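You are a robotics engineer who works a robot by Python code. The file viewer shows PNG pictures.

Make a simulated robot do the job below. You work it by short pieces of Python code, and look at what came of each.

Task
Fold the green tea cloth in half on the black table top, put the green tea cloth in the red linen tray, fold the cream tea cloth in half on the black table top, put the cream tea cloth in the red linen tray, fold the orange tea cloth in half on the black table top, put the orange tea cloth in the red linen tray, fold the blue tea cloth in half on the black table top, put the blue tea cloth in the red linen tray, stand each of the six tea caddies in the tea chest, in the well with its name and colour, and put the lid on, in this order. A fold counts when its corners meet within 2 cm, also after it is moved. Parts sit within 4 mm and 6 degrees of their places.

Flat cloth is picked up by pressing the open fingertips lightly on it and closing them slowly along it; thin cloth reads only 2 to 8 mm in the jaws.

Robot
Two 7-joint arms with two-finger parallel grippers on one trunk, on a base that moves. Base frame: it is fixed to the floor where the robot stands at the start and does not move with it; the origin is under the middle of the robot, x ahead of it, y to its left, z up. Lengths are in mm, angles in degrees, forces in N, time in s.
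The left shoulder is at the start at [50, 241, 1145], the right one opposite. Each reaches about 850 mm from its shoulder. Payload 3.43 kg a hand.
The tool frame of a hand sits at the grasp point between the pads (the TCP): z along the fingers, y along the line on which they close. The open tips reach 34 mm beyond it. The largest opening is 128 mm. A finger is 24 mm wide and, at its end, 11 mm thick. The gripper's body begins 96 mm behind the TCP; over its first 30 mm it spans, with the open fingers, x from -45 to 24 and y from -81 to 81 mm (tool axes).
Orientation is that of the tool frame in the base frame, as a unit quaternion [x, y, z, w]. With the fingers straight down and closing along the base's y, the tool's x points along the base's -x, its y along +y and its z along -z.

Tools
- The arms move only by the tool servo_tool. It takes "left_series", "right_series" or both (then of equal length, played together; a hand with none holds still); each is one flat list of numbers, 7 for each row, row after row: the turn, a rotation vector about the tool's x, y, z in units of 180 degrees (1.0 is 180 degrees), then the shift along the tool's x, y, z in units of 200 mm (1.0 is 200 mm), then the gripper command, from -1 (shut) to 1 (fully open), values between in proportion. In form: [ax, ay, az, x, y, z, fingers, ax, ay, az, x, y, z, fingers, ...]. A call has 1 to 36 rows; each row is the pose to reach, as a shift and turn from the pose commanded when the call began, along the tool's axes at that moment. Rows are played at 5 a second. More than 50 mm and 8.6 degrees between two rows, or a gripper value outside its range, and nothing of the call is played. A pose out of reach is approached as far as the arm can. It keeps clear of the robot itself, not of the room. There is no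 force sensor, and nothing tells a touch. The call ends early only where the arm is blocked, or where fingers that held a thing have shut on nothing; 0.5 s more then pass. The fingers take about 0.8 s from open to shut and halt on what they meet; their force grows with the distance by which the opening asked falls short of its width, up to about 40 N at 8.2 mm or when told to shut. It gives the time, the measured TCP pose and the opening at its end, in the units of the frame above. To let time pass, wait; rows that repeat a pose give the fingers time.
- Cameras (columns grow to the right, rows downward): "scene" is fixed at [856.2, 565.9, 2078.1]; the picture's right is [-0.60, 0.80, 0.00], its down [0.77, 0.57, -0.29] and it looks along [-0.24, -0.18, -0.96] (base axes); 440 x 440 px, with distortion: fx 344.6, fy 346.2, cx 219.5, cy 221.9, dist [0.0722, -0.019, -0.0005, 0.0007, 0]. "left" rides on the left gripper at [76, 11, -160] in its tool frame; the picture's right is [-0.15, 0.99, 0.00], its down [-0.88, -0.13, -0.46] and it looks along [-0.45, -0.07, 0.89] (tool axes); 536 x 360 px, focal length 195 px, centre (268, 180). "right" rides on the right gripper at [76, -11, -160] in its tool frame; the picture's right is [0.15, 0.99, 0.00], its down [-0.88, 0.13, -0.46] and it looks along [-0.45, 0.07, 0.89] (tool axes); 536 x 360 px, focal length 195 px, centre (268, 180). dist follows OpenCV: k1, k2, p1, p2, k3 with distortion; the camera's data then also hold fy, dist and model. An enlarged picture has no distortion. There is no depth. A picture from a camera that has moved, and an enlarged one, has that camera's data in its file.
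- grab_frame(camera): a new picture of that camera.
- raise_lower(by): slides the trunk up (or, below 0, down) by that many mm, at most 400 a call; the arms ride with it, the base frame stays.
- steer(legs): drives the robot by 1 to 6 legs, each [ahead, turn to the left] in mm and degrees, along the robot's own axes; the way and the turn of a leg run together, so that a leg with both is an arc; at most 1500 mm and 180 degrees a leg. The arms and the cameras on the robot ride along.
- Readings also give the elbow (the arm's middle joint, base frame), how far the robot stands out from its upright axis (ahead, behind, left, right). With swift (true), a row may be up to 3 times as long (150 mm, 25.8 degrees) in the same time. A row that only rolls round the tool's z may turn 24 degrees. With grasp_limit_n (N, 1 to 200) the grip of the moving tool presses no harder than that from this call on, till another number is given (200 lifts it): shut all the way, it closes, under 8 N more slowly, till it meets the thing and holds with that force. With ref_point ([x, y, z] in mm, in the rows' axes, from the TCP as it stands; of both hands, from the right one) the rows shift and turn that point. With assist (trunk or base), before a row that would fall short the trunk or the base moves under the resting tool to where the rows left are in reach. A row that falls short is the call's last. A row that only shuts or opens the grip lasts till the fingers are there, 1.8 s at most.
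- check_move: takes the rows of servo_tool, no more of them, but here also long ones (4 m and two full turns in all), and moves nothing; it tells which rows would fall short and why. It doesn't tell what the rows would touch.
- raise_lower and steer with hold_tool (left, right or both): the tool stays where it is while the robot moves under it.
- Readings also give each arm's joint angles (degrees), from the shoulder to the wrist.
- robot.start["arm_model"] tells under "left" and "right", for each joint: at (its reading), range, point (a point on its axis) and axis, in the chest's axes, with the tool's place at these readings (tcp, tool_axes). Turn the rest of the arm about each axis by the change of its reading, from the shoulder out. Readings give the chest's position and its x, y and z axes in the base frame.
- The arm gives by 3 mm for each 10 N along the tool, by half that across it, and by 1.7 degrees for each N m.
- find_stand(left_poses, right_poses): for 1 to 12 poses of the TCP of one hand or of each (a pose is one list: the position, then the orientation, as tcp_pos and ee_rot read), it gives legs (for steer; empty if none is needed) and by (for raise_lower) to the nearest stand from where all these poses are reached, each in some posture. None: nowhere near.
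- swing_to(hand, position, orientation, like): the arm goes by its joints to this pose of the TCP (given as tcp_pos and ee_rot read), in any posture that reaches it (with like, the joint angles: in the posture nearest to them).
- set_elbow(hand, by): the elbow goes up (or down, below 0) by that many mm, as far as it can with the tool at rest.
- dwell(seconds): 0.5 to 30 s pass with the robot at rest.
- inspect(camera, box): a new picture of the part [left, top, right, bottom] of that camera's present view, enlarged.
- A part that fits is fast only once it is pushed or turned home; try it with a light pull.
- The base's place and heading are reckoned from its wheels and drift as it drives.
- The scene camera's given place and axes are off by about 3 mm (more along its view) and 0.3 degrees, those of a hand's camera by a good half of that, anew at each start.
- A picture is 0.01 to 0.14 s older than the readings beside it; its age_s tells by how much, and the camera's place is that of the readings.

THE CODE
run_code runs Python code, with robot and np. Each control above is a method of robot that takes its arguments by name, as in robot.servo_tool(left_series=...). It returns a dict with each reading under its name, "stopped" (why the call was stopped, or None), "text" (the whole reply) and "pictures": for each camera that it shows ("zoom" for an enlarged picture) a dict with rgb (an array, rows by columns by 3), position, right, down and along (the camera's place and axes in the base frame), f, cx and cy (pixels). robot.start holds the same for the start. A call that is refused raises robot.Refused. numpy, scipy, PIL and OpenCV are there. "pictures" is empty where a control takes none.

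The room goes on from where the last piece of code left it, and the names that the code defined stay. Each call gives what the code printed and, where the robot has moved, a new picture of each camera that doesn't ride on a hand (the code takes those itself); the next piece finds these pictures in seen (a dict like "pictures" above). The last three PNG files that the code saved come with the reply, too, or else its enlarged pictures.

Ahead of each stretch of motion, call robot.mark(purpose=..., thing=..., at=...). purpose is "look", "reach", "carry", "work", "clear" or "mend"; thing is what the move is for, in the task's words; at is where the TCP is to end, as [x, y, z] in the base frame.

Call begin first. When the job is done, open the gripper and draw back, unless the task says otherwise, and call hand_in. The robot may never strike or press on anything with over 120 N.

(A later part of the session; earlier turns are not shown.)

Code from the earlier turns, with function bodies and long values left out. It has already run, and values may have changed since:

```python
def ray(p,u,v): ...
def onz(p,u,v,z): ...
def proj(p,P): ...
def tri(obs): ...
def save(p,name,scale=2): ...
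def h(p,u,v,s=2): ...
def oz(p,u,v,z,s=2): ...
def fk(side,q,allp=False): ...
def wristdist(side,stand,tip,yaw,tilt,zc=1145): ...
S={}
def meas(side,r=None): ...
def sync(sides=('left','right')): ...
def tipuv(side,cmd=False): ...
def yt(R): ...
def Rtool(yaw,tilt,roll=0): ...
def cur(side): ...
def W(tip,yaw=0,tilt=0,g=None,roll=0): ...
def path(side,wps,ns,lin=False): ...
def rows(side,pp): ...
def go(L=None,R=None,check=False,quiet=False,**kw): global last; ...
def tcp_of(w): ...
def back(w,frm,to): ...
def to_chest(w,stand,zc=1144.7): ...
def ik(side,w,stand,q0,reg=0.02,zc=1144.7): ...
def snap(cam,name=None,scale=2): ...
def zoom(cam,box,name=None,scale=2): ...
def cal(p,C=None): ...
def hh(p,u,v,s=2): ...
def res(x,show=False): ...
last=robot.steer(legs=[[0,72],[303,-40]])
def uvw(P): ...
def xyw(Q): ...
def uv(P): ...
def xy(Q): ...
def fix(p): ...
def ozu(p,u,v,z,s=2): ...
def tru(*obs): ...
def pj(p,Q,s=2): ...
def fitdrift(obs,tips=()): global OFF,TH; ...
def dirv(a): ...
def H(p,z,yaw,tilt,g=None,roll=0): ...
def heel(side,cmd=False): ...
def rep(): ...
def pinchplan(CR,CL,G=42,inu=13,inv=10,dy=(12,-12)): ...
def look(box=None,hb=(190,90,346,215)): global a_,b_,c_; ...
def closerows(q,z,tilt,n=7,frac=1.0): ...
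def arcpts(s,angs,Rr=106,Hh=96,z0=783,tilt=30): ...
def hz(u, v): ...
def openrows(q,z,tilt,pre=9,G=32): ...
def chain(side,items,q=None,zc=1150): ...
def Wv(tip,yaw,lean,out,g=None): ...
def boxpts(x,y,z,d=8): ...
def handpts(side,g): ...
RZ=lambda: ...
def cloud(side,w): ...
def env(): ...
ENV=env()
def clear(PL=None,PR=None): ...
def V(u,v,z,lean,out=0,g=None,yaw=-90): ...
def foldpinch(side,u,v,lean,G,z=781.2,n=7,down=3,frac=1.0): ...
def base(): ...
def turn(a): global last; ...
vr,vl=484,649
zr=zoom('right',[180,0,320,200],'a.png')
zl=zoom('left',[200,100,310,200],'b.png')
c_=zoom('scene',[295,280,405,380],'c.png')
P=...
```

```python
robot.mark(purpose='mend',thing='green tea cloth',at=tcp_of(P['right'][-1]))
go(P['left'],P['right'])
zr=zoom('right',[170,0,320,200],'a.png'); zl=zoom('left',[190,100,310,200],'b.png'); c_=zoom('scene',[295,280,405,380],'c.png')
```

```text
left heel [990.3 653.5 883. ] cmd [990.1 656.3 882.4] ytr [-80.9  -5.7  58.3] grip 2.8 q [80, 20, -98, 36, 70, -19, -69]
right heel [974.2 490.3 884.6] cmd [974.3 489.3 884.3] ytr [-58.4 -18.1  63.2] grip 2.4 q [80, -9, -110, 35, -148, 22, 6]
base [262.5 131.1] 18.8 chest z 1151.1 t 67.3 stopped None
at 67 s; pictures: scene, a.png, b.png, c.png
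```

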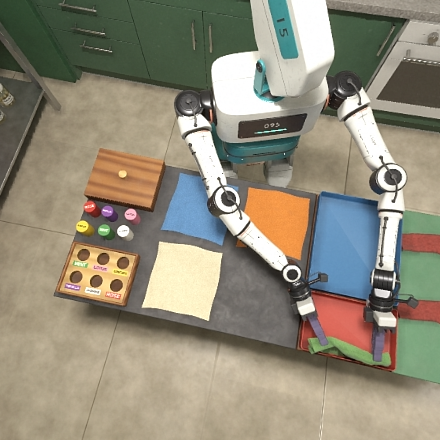

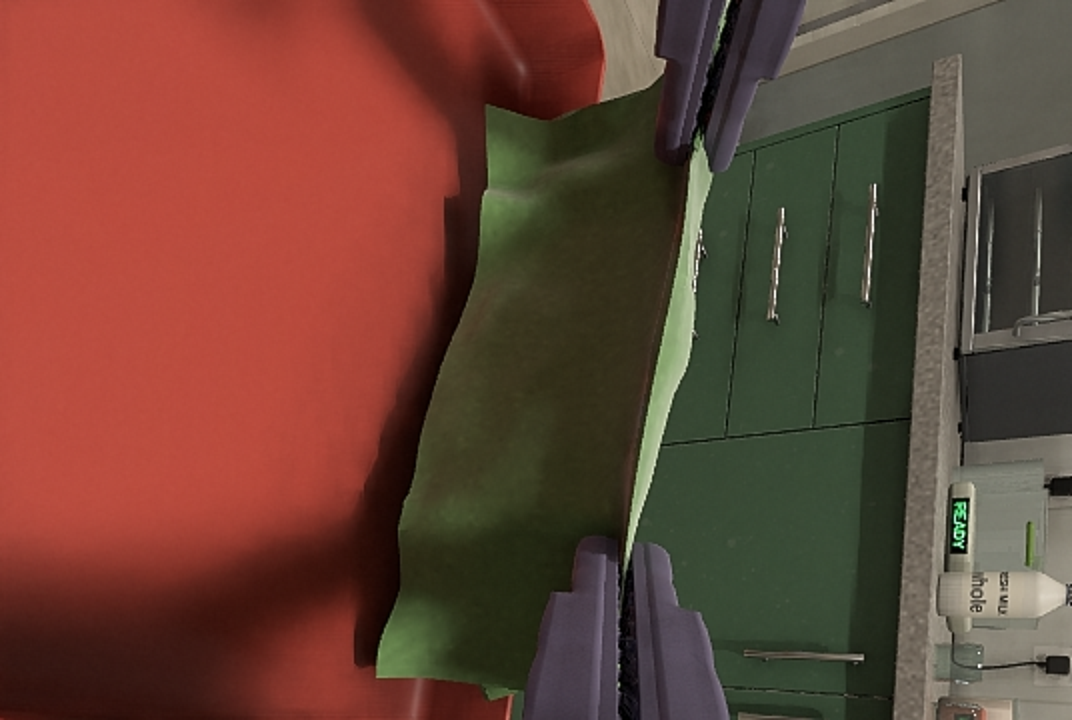

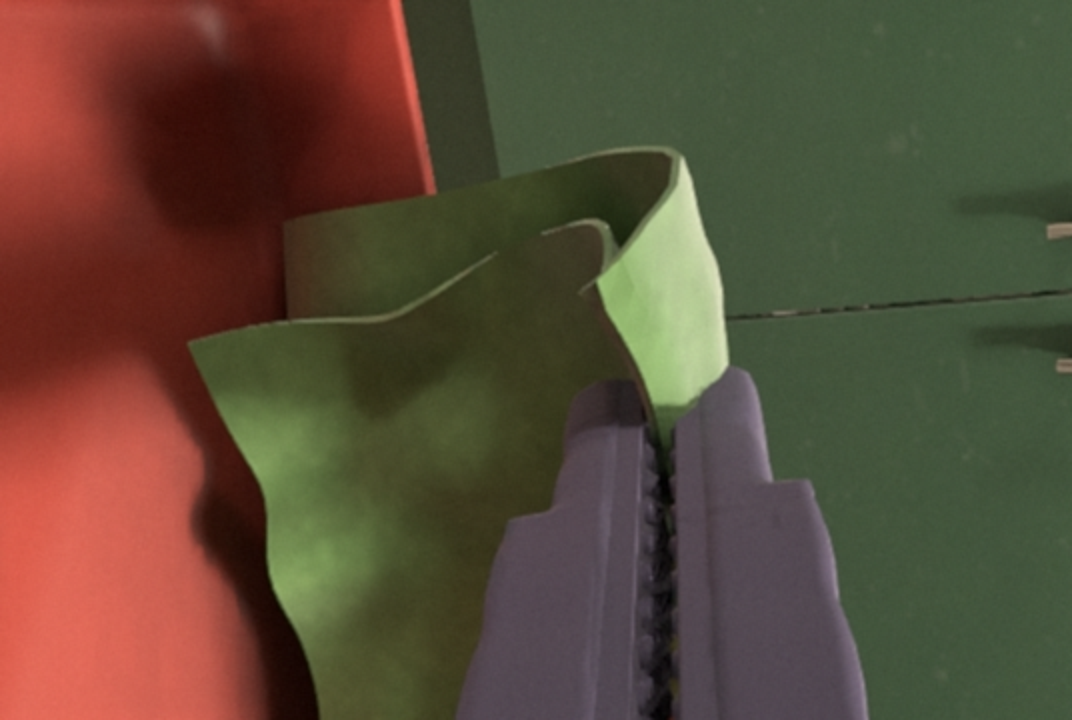

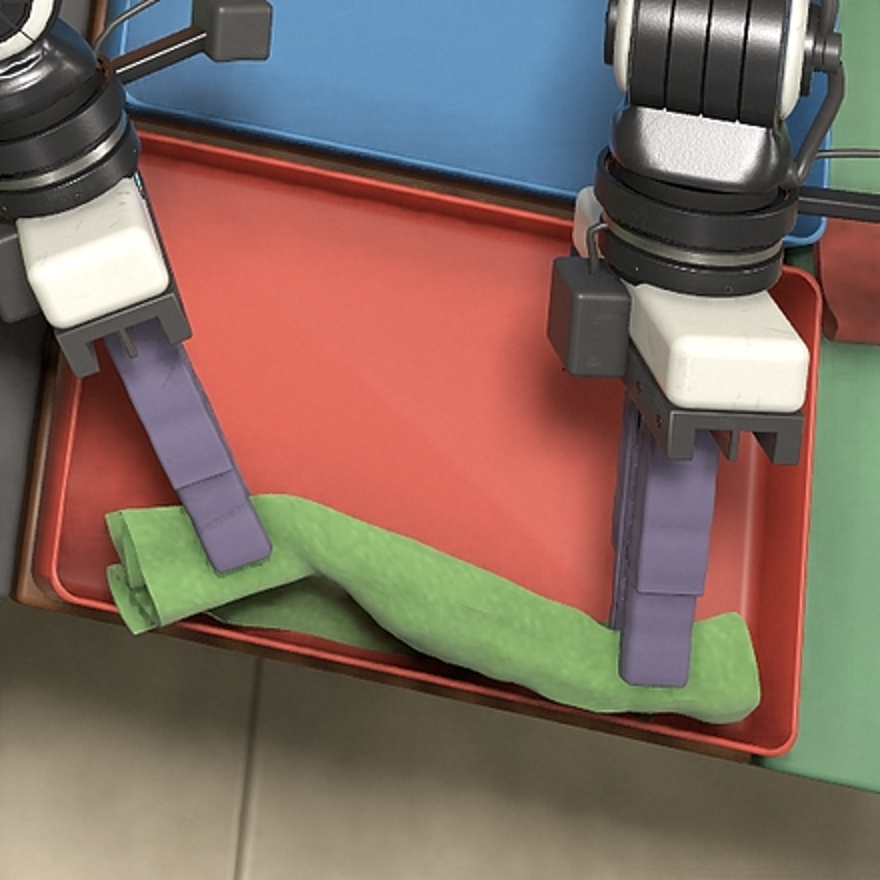

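```python
print('near L',tru((zl,188,343),(zr,486,105)),'near R',tru((c_,105,514),(zr,377,677)))
print('far L',[ozu(zl,284,224,z) for z in (787,795,805)])
```

```text
near L (array([973. , 665.2, 802.7]), [0.47784525628634283, 0.4778452562863019]) near R (array([975.2, 445.4, 796.5]), [0.36286465639005017, 0.36286465638996307])
far L [array([1011.7,  681.5,  787. ]), array([1004.7,  681.5,  795. ]), array([995.9, 681.5, 805. ])]
at 67 s; pictures: none, as the robot has not moved
```

```python
P={'right':path('right',[V(976,481,855,36,58,0),V(950,483,850,33,54,0),V(924,484,845,28,50,0),V(905,484,829,23,45,0),V(892,484,806,19,40,0)],[2,2,2,2,3]),
   'left':path('left',[V(986,646,855,10,58,0),V(956,648,851,7,54,0),V(926,649,847,5,50,0),V(905,649,831,4,45,0),V(891,649,807,4,40,0)],[2,2,2,2,3])}
clear(P['left'],P['right']); go(P['left'],P['right'],check=True)
robot.mark(purpose='carry',thing='green tea cloth',at=tcp_of(P['right'][-1]))
go(P['left'],P['right'])
zr=zoom('right',[170,0,340,200],'a.png'); zl=zoom('left',[200,90,340,200],'b.png'); c_=zoom('scene',[295,280,405,380],'c.png')
```

```text
min hand-hand, left-room, right-room, lowest z: [ 74.3  28.3  29.6 799. ] rows [10 10 10 10]
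left 11 rows, max step [16.9  3. ]
right 11 rows, max step [15.4  3.7]
right hand would fall short: row 9, 10, 11 (row 9: the arm would meet the robot's body; short by 3.0 mm and 1.0 degrees; the last pose is in reach with the trunk moved by -150.0 mm; with assist the robot looks for a place from which the rows are in reach)
clock: 69.5
left_tcp_pos: [498.1, 967.0, 848.8]
left_ee_rot: [0.481, 0.795, 0.329, 0.168]
left_grip_width: 2.8
left_joint angles: [80.5, 35.1, -99.3, 54.0, 84.3, -30.5, -83.0]
left_elbow: [110.0, 737.0, 1105.0]
right_tcp_pos: [578.7, 811.7, 851.5]
right_ee_rot: [0.421, 0.81, 0.406, 0.043]
right_grip_width: 2.4
right_joint angles: [79.6, -17.3, -108.0, 35.5, -129.8, 43.8, -0.6]
right_elbow: [505.0, 377.0, 1093.0]
right hand out of reach, approached as far as the arm can: row 9 (row 9: the arm would meet the robot's body; short by 3.0 mm and 1.0 degrees)
left joints allow a turn about the tool's z of: [90.0, -260.0]
right joints allow a turn about the tool's z of: [150.0, -10.0]
trunk travel left (down, up): [-322.0, 79.0]
robot x, y, heading: [175.2, 234.7, 44.9]
stands out: [780.0, 280.0, 460.0, 300.0]
chest position: [176.2, 232.7, 1151.3]
chest axes: [[0.7059, 0.7083, 0.0001], [-0.7083, 0.7059, -0.0002], [-0.0002, 0.0001, 1.0]]
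left heel [897.4 660.4 824.6] cmd [890.5 660.5 808.4] ytr [-87.3  -2.8  43.3] grip 2.8 q [80, 35, -99, 54, 84, -30, -83]
right heel [897.6 495.2 832. ] cmd [889.6 494.9 812.6] ytr [-74.3 -15.8  46.1] grip 2.4 q [80, -17, -108, 36, -130, 44, -1]
base [262.5 131.1] 18.8 chest z 1151.3 t 69.5 stopped None
at 70 s; pictures: scene, a.png, b.png, c.png
```

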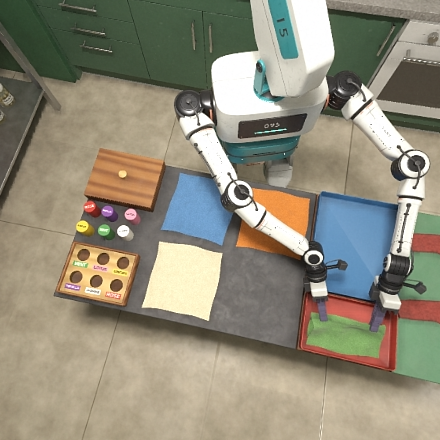

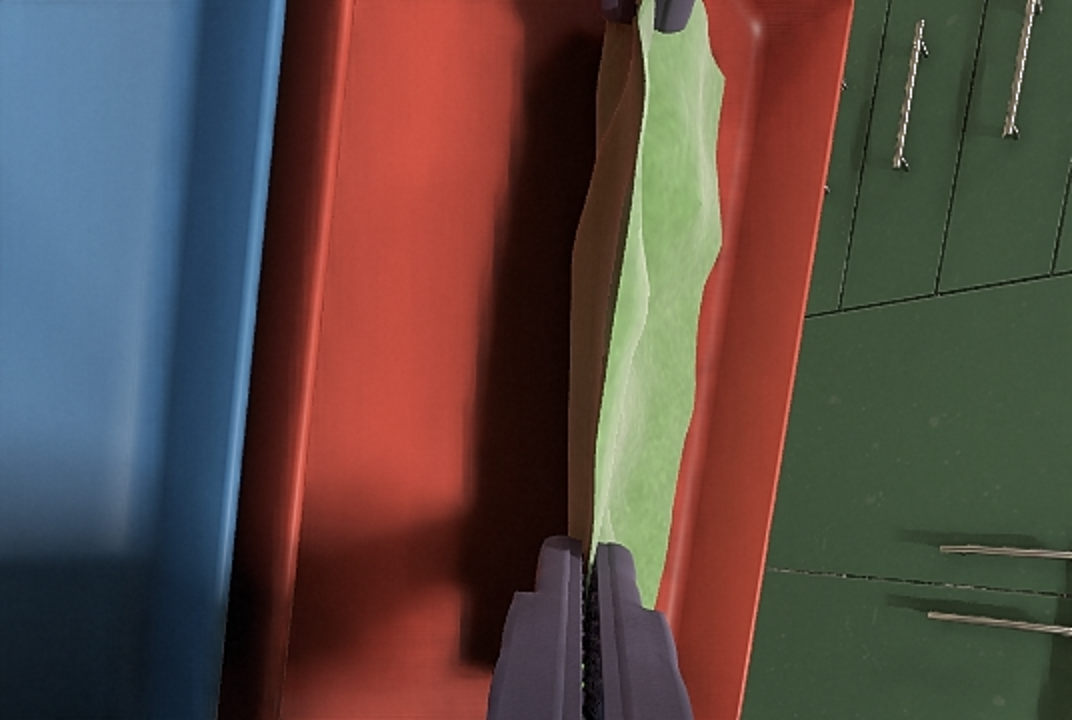

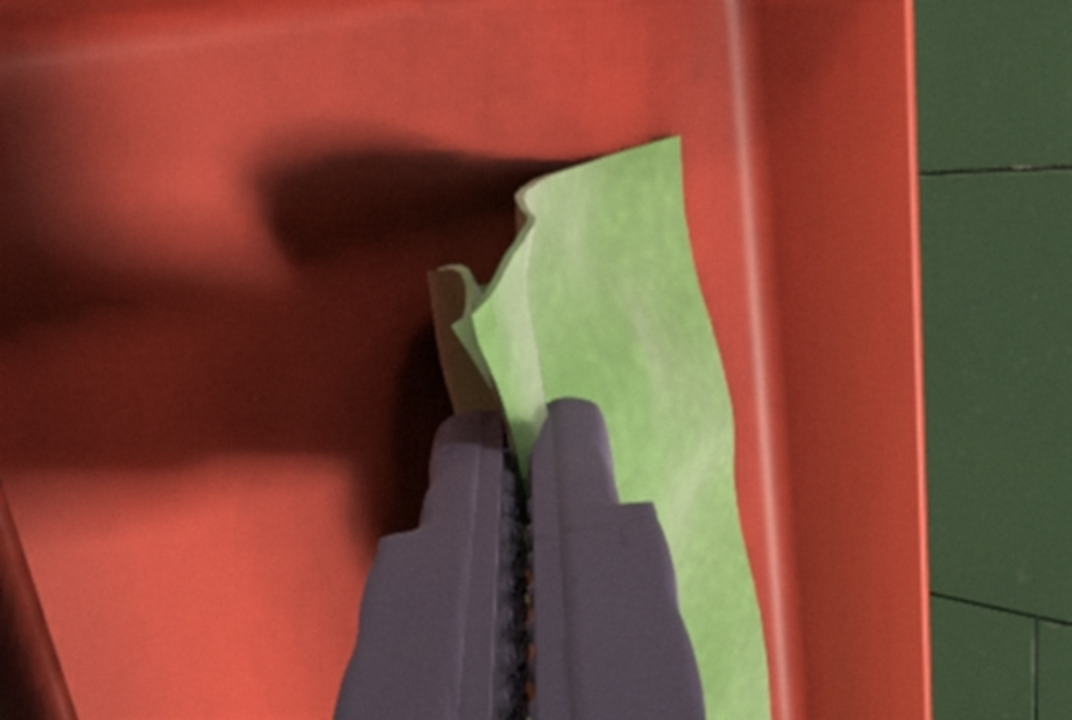

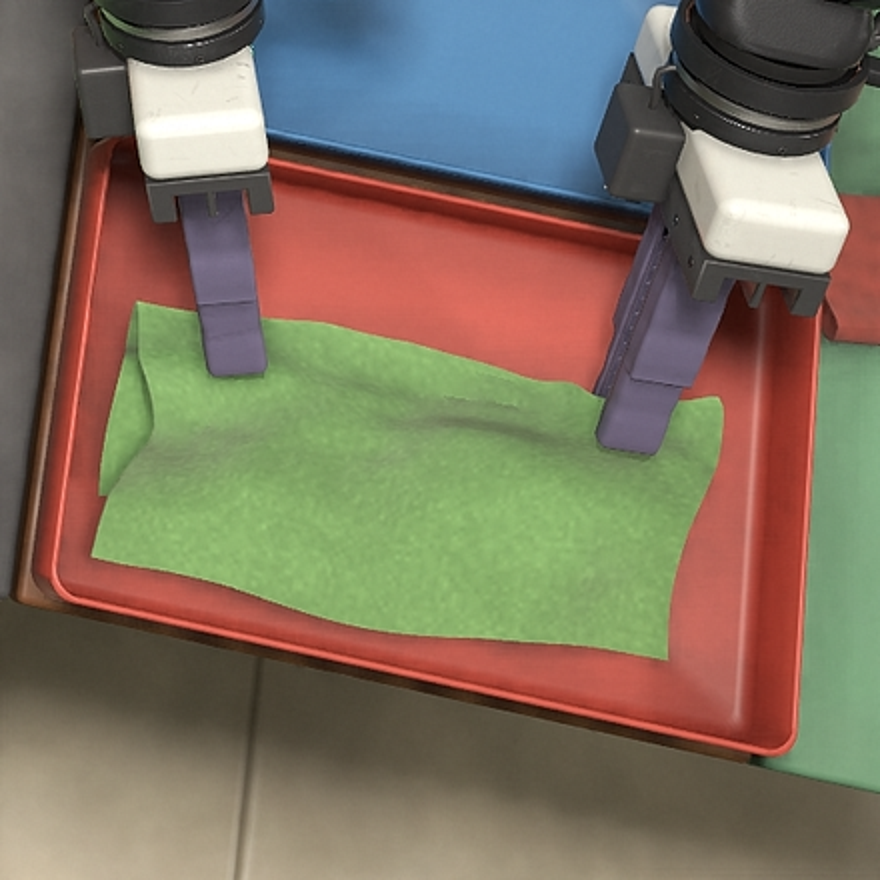

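```python
def go(L=None,R=None,check=False,quiet=False,force=False,**kw):
    global last
    a={};fin={}
    for s,pp_ in (('left',L),('right',R)):
        if pp_ is not None:
            a[s+'_series'],fin[s],mx=rows(s,pp_)
            if check or mx[0]>50 or mx[1]>8.6: print(s,len(pp_),'rows, max step',np.round(mx,1))
    t=robot.check_move(**a)['text']
    if check: print(t); return
    if 'every row is in reach' not in t and not force: raise RuntimeError(t)
    last=robot.servo_tool(**a,**kw)
    for s in fin: S[s]['P'],S[s]['R'],S[s]['g']=fin[s]
    if last['stopped'] or 'short' in last['text']: print(last['text']); sync(list(fin))
    if not quiet: rep()
    return last
sync()
P={'right':path('right',[V(890,484,806,27,43,0)],[2]),'left':path('left',[V(887,649,807,4,41,0)],[2])}
clear(P['left'],P['right'])
go(P['left'],P['right'])
zr=zoom('right',[170,0,340,200],'a.png'); zl=zoom('left',[200,90,340,200],'b.png'); c_=zoom('scene',[295,280,405,380],'c.png')
```

```text
min hand-hand, left-room, right-room, lowest z: [ 93.5  24.   20.8 799.1] rows [0 1 1 1]
left heel [887.4 659.3 808.8] cmd [886.5 660.5 808.4] ytr [-87.6  -3.3  41.2] grip 2.8 q [80, 35, -100, 54, 84, -32, -83]
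right heel [887.  493.7 814.2] cmd [886.4 494.2 815. ] ytr [-70.6 -19.4  46.2] grip 2.4 q [78, -12, -109, 43, -134, 39, 5]
base [262.5 131.1] 18.8 chest z 1151.3 t 70.6 stopped None
at 71 s; pictures: scene, a.png, b.png, c.png
```

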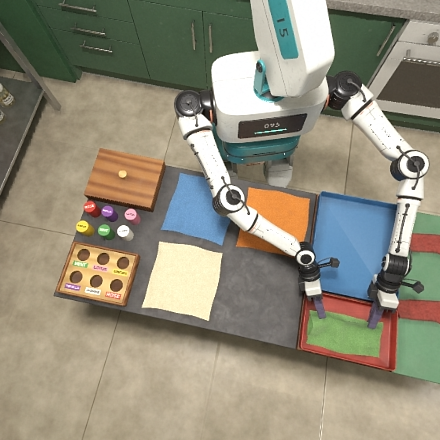

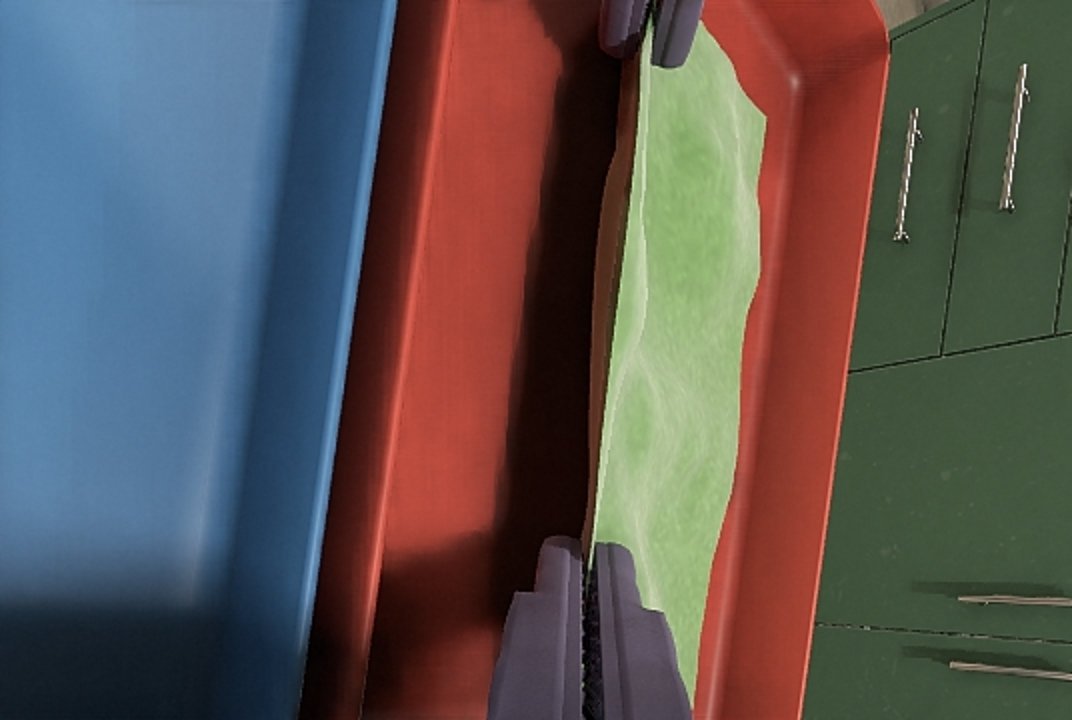

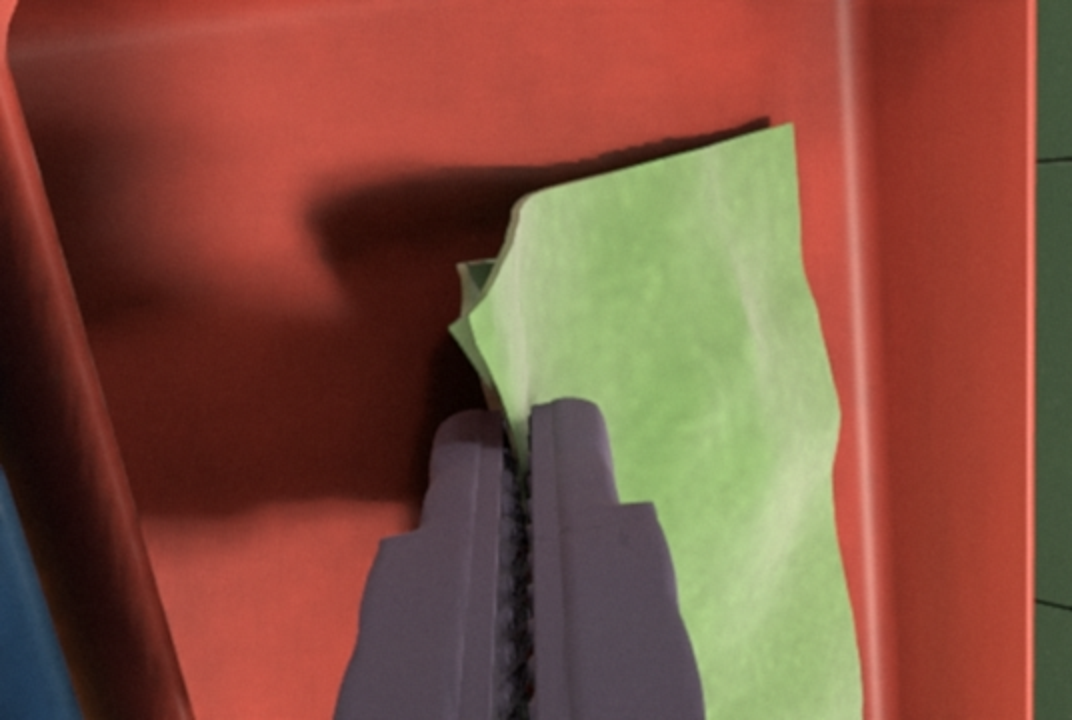

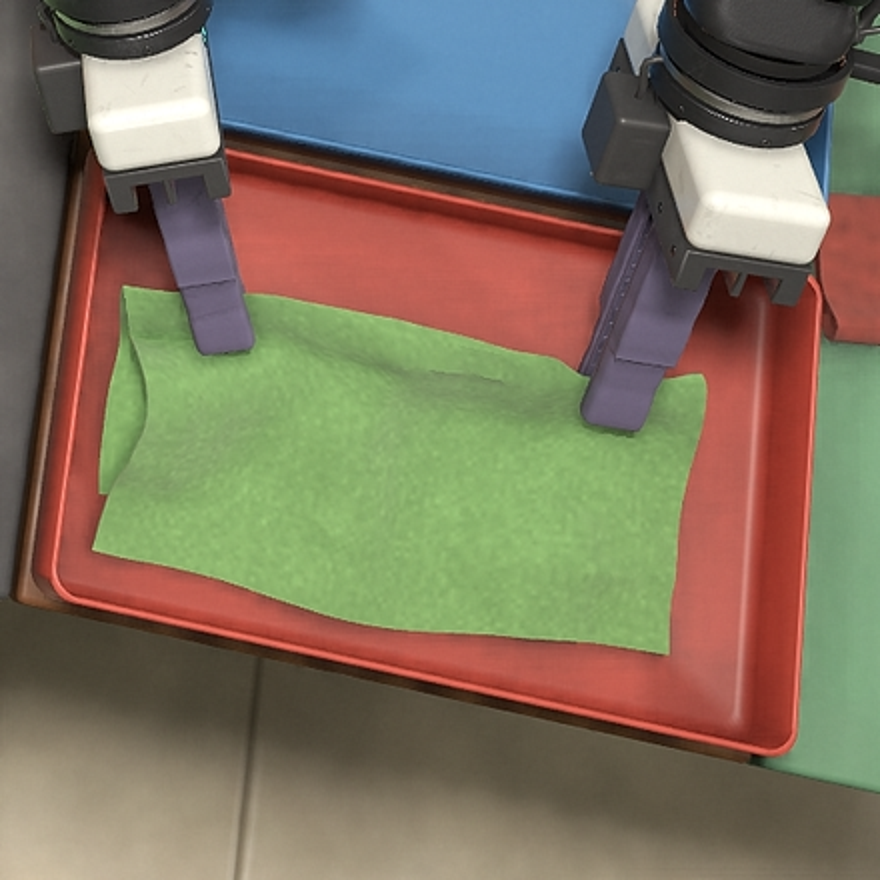

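```python
def along(w,d,dz=0,g=None):
    w=np.array(w,float).copy(); w[:3]+=RZ()@Rtool(*w[3:6])[:,2]*d+[0,0,dz]
    if g is not None: w[6]=g
    return w
P={s:path(s,[along(cur(s),0,1,17),along(cur(s),-14,2,17),along(cur(s),-40,6,17),along(cur(s),-45,22,17)],[1,2,2,1]) for s in S}
clear(P['left'],P['right'])
robot.mark(purpose='clear',thing='green tea cloth',at=tcp_of(P['right'][-1]))
go(P['left'],P['right'])
zr=zoom('right',[190,0,400,220],'a.png'); zl=zoom('left',[210,80,380,210],'b.png'); c_=zoom('scene',[295,280,405,380],'c.png')
```

```text
min hand-hand, left-room, right-room, lowest z: [102.1  16.2  18.1 794.3] rows [0 0 0 0]
left heel [857.8 657.2 864. ] cmd [857.  657.3 864.3] ytr [-87.4  -3.1  40.8] grip 16.8 q [88, 44, -102, 70, 80, -37, -74]
right heel [859.5 473.  866.6] cmd [859.1 473.8 866.4] ytr [-71.2 -19.5  46.2] grip 17.2 q [86, -4, -107, 65, -137, 50, 13]
base [262.6 131.1] 18.8 chest z 1150.4 t 72.4 stopped None
at 72 s; pictures: scene, a.png, b.png, c.png
```

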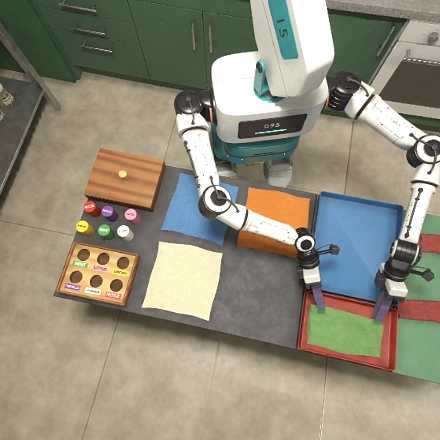

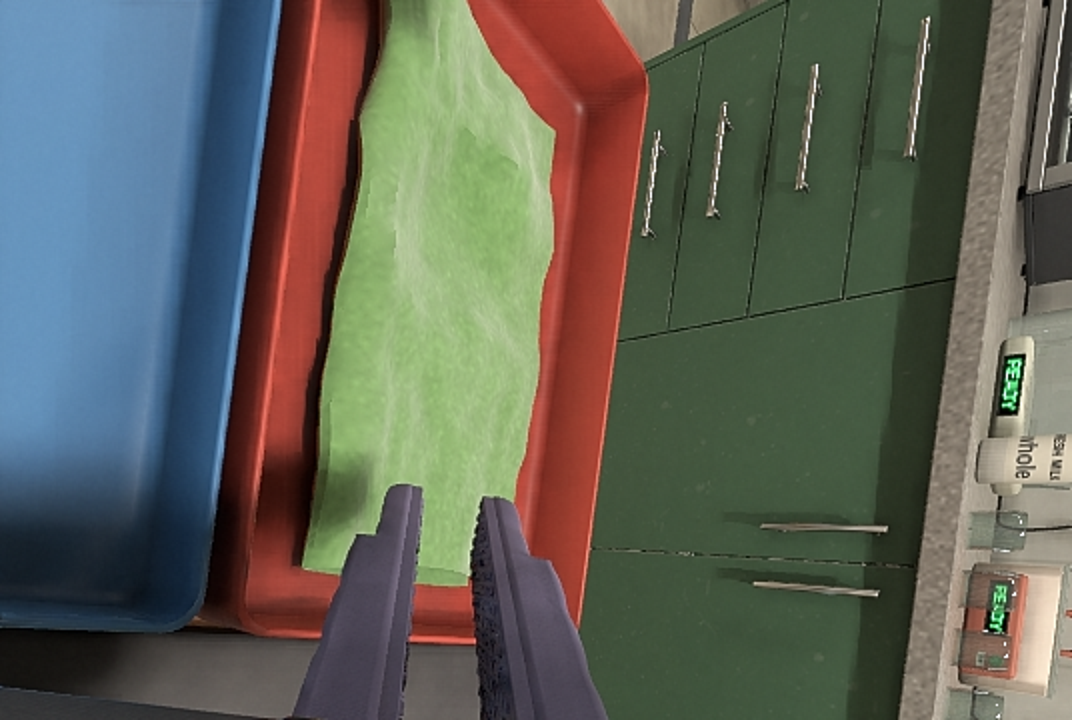

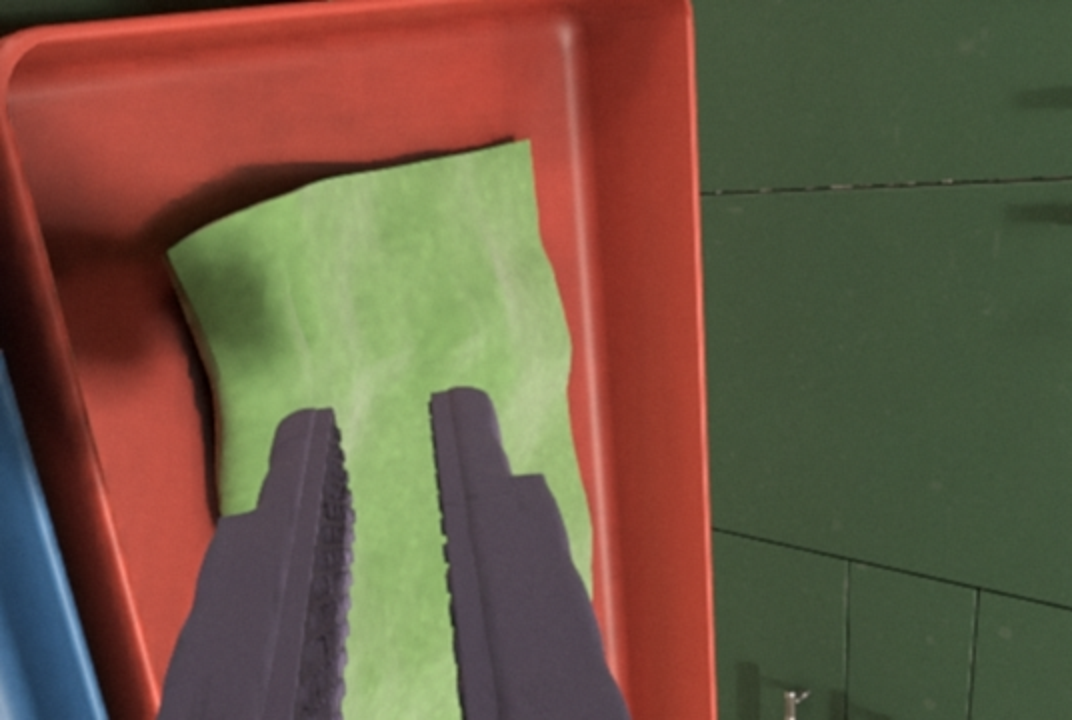

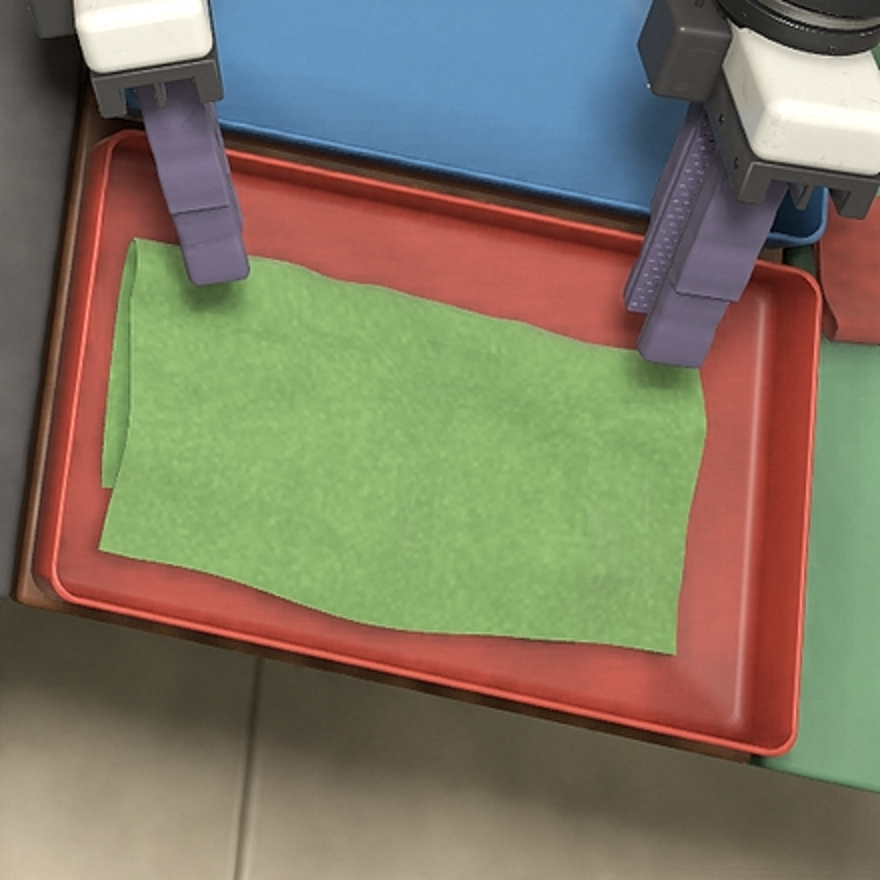

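```python
print('top R',ozu(c_,99,550,790),'top L',ozu(c_,676,654,790),'low R',ozu(c_,102,488,787),'fold',ozu(c_,135,239,795),ozu(c_,400,287,795),ozu(c_,620,349,795),ozu(zl,167,251,800))
def low(side,w,z):
    w=np.array(w,float).copy(); c=cloud(side,w); w[2]+=z-c[:,2].min(); return w
def stroke(side,p,d,lean,out,z,n=5,napp=4):
    a=low(side,V(p[0],p[1],800,lean,out,0),z); b=a.copy(); b[:2]+=d
    return np.vstack([path(side,[a+[0,0,22,0,0,0,0],a],[napp,3]),[a+(b-a)*k/n for k in range(1,n+1)]])
P={'right':stroke('right',(908,490),(-28,-8),27,40,786.3),'left':stroke('left',(906,645),(-26,-14),4,36,786.3)}
clear(P['left'],P['right']); go(P['left'],P['right'],check=True)
```

```text
top R [990.1 445.8 790. ] top L [982.  691.7 790. ] low R [964.4 444.5 787. ] fold [857.2 443.5 795. ] [854.2 560.3 795. ] [861.2 657.  795. ] [854.5 684.2 800. ]
min hand-hand, left-room, right-room, lowest z: [ 86.1  15.4  13.5 786.3] rows [11 11 11  6]
left 12 rows, max step [23.3  1.9]
right 12 rows, max step [23.3  1.1]
right hand would fall short: row 6, 7 (row 6: the arm would meet the robot's body; short by 4.0 mm and 0.0 degrees; another posture of the arm reaches the last pose; with assist the robot looks for a place from which the rows are in reach)
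at 72 s; pictures: scene
```

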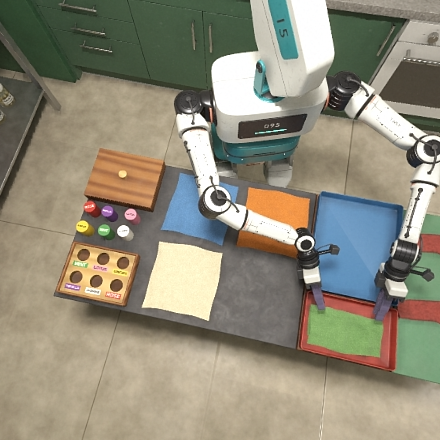

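```python
P={'right':stroke('right',(906,486),(-27,-9),33,40,786.3),'left':stroke('left',(906,645),(-25,-13),4,36,786.3)}
clear(P['left'],P['right'])
robot.mark(purpose='work',thing='green tea cloth',at=tcp_of(P['right'][-1]))
go(P['left'],P['right'])
zl=zoom('left',[210,80,380,210],'b.png'); c_=zoom('scene',[295,280,405,380],'c.png')
```

```text
min hand-hand, left-room, right-room, lowest z: [112.4  16.1   3.4 786.3] rows [11 11 11  6]
left heel [880.8 644.1 795.1] cmd [880.5 643.5 794.7] ytr [-87.7  -3.4  35.9] grip 0.0 q [81, 32, -102, 52, 87, -36, -83]
right heel [875.4 486.2 804. ] cmd [875.  486.6 803.8] ytr [-67.4 -24.4  45. ] grip 0.0 q [78, -6, -109, 51, -137, 34, 8]
base [262.5 131.1] 18.8 chest z 1151.3 t 75.1 stopped None
at 75 s; pictures: scene, b.png, c.png
```

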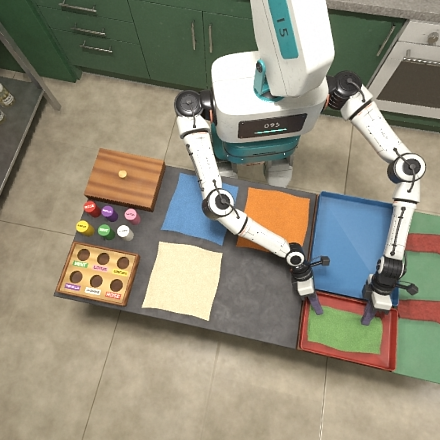

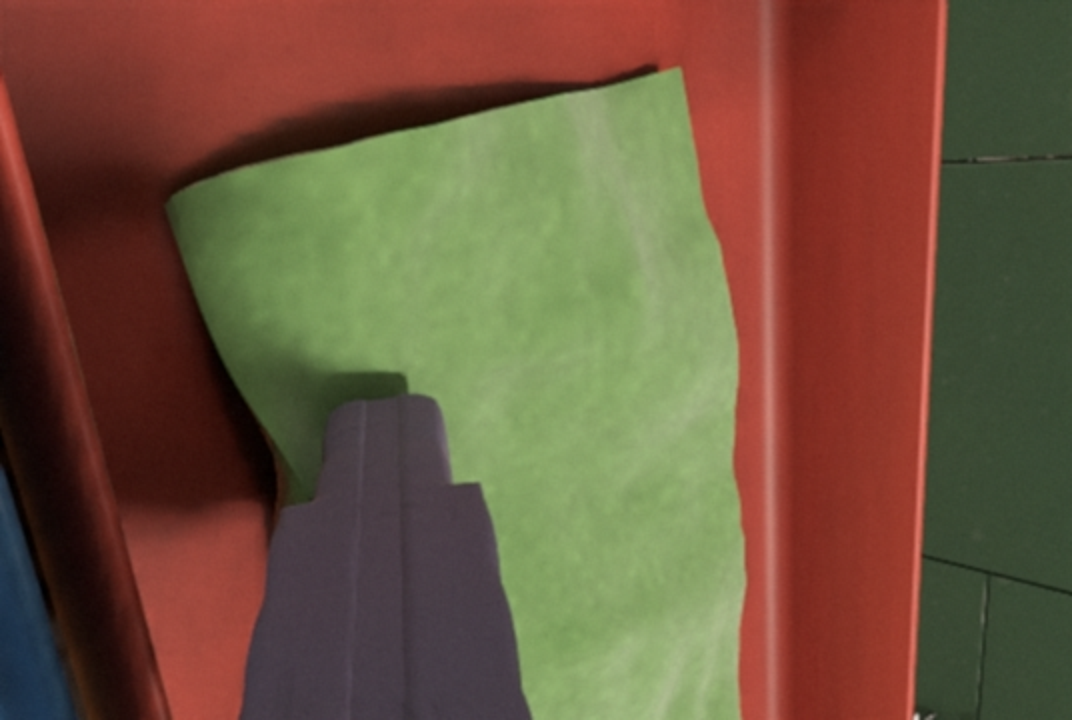

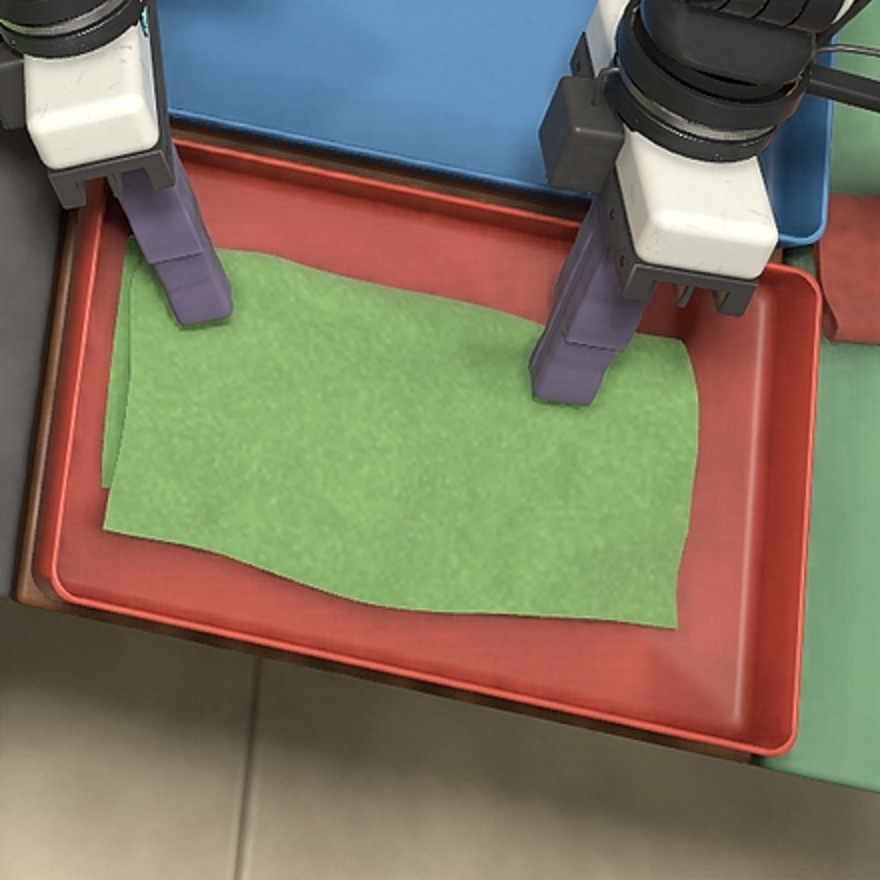

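```python
print('top R',ozu(c_,104,529,790),'top L',ozu(c_,678,628,790),'low R',ozu(c_,102,488,787))
def stroke(side,p,d,lean,out,z,n=4,up=12,napp=2):
    a=low(side,V(p[0],p[1],800,lean,out,0),z); b=a.copy(); b[:2]+=d; c=cur(side); c[6]=0
    return np.vstack([path(side,[c+[2,0,up,0,0,0,0],a+[0,0,up,0,0,0,0],a],[1,napp,2]),[a+(b-a)*k/n for k in range(1,n+1)]])
P={'right':stroke('right',(912,490),(-19,-9),33,43,784.6),'left':stroke('left',(935,660),(-13,-15),4,40,784.8)}
clear(P['left'],P['right'])
go(P['left'],P['right'])
zl=zoom('left',[210,80,380,210],'b.png'); c_=zoom('scene',[295,280,405,380],'c.png')
```

```text
top R [981.1 446.8 790. ] top L [971.3 691.8 790. ] low R [964.4 444.5 787. ]
min hand-hand, left-room, right-room, lowest z: [112.4  24.7   4.7 784.6] rows [0 0 8 4]
Traceback (most recent call last):
  File "code64", line 8, in <module>
    go(P['left'],P['right'])
    ~~^^^^^^^^^^^^^^^^^^^^^^
  File "code60", line 11, in go
    if 'every row is in reach' not in t and not force: raise RuntimeError(t)
                                                       ^^^^^^^^^^^^^^^^^^^^^
RuntimeError: left hand would fall short: row 5 (row 5: the arm is stretched; short by 7.0 mm and 0.0 degrees; another posture of the arm reaches the last pose; with assist the robot looks for a place from which the rows are in reach)
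at 75 s; pictures: scene
```

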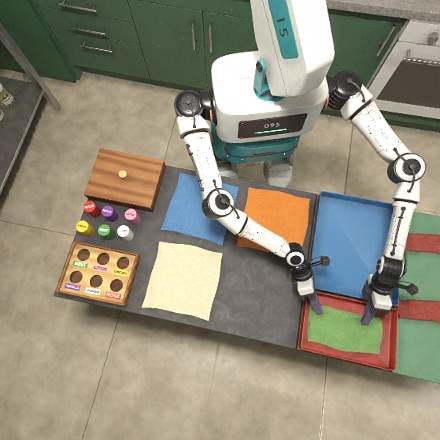

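```python
for lean,out in ((33,43),(33,38),(30,40),(29,42),(30,37),(28,40)):
    P={'right':stroke('right',(908,484),(-19,-8),lean,out,784.6),'left':stroke('left',(922,658),(-13,-15),10,43,784.8)}
    c=cloud('right',P['right'][-1]); d,i=ENV.query(c); print(lean,out,d.min().round(1),c[d.argmin()]); go(P['left'],P['right'],check=True)
```

```text
33 43 2.5 [839.  423.8 823.3]
left 9 rows, max step [21.9  4.6]
right 9 rows, max step [14.2  1.5]
every row is in reach
33 38 3.4 [841.5 423.8 827.1]
left 9 rows, max step [21.9  4.6]
right 9 rows, max step [15.1  1. ]
every row is in reach
30 40 4.7 [838.7 426.6 827.3]
left 9 rows, max step [21.9  4.6]
right 9 rows, max step [14.6  1.5]
every row is in reach
29 42 4.2 [837.1 427.6 826.2]
left 9 rows, max step [21.9  4.6]
right 9 rows, max step [14.2  2.2]
every row is in reach
30 37 6.6 [840.4 426.6 829.6]
left 9 rows, max step [21.9  4.6]
right 9 rows, max step [15.2  2.1]
every row is in reach
28 40 6.3 [837.6 428.6 828.3]
left 9 rows, max step [21.9  4.6]
right 9 rows, max step [14.6  2.5]
every row is in reach
at 75 s; pictures: scene
```

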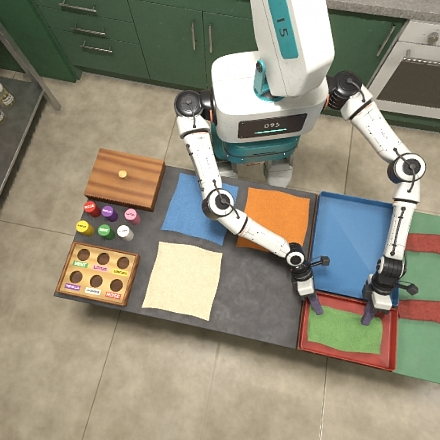

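```python
P={'right':stroke('right',(903,492),(-19,-8),29,41,784.6),'left':stroke('left',(922,658),(-13,-15),10,43,784.8)}
clear(P['left'],P['right'])
go(P['left'],P['right'])
zl=zoom('left',[210,80,380,210],'b.png'); c_=zoom('scene',[295,280,405,380],'c.png')
```

```text
min hand-hand, left-room, right-room, lowest z: [ 70.8  19.5  10.9 784.6] rows [8 4 0 4]
left heel [907.8 654.7 796.3] cmd [907.6 654.3 796. ] ytr [-83.2  -7.5  42.9] grip 0.0 q [80, 29, -105, 50, 71, -29, -66]
right heel [881.1 493.  801.4] cmd [880.3 494.1 801.1] ytr [-70.2 -21.3  44.8] grip 0.0 q [78, -11, -110, 44, -133, 36, 5]
base [262.5 131.1] 18.8 chest z 1151.3 t 77.5 stopped None
at 78 s; pictures: scene, b.png, c.png
```

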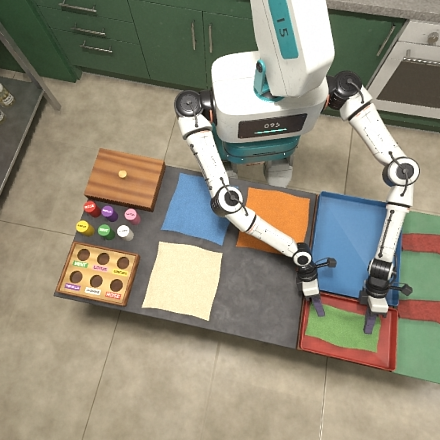

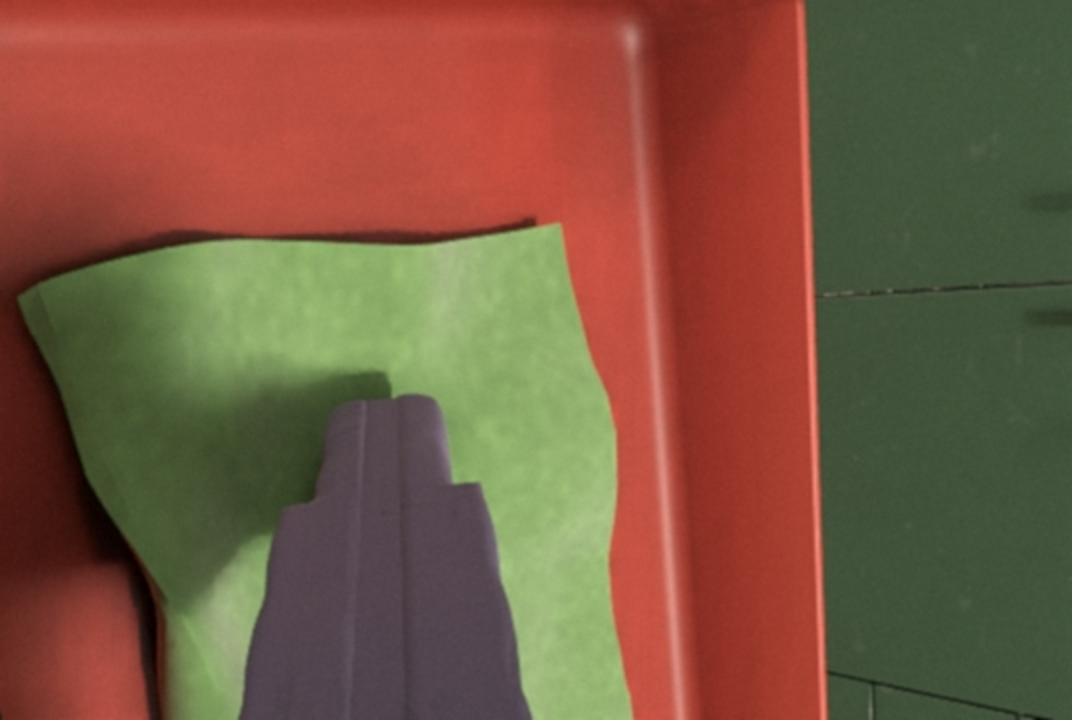

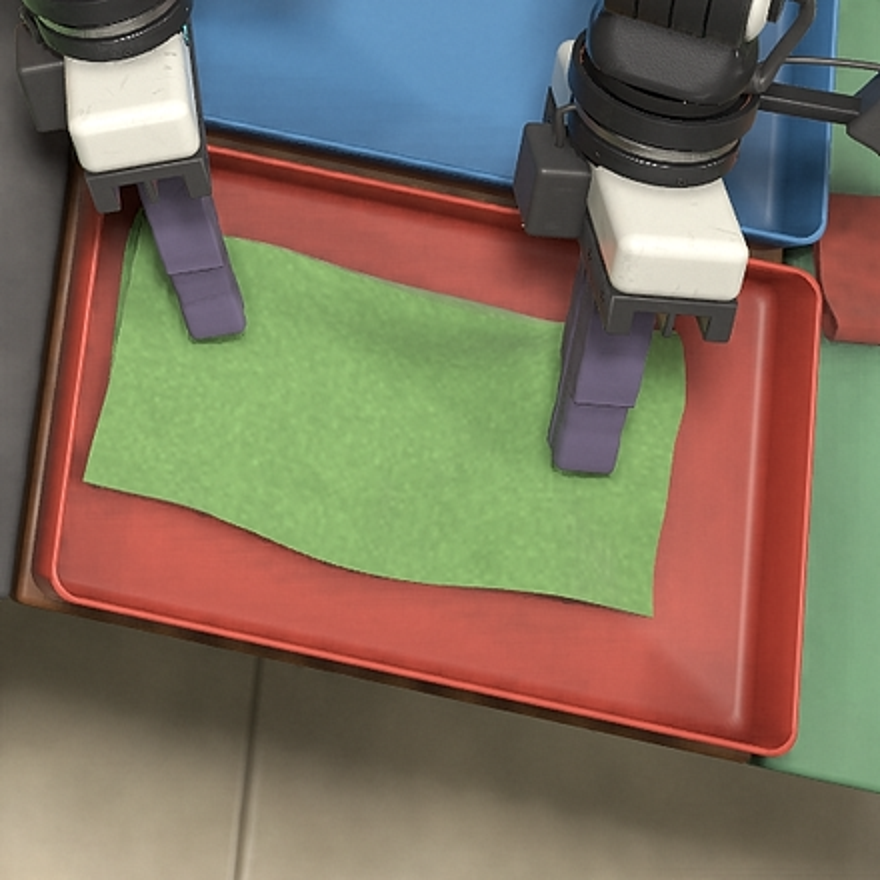

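```python
print('top R',ozu(c_,83,482,790),'top L',ozu(c_,653,616,790),tru((c_,653,616),(zl,560,224)),'fold L',ozu(zl,18,298,797))
P={'left':stroke('left',(952,660),(-7,-13),12,48,784.8,n=3)}
clear(P['left'],None)
robot.mark(purpose='work',thing='green tea cloth',at=tcp_of(P['left'][-1]))
go(P['left'],None)
zl=zoom('left',[210,80,380,210],'b.png'); c_=zoom('scene',[295,280,405,380],'c.png')
```

```text
top R [963.7 435.4 790. ] top L [968.6 681.  790. ] (array([968.5, 679.9, 791.6]), [0.49033991738314514, 0.4903399173830556]) fold L [843.2 682.7 797. ]
min hand-hand, left-room, right-room, lowest z: [ 57.6   4.2  11.6 784.6] rows [7 6 0 0]
left heel [943.7 659.1 796.9] cmd [943.2 658.2 797. ] ytr [-81.   -7.8  48.3] grip 0.0 q [77, 22, -105, 38, 73, -22, -68]
right heel [880.9 493.1 801.3] cmd [880.3 494.1 801.1] ytr [-70.2 -21.3  44.8] grip 0.0 q [78, -11, -110, 44, -133, 36, 5]
base [262.5 131.1] 18.8 chest z 1151.1 t 79.5 stopped None
at 80 s; pictures: scene, b.png, c.png
```

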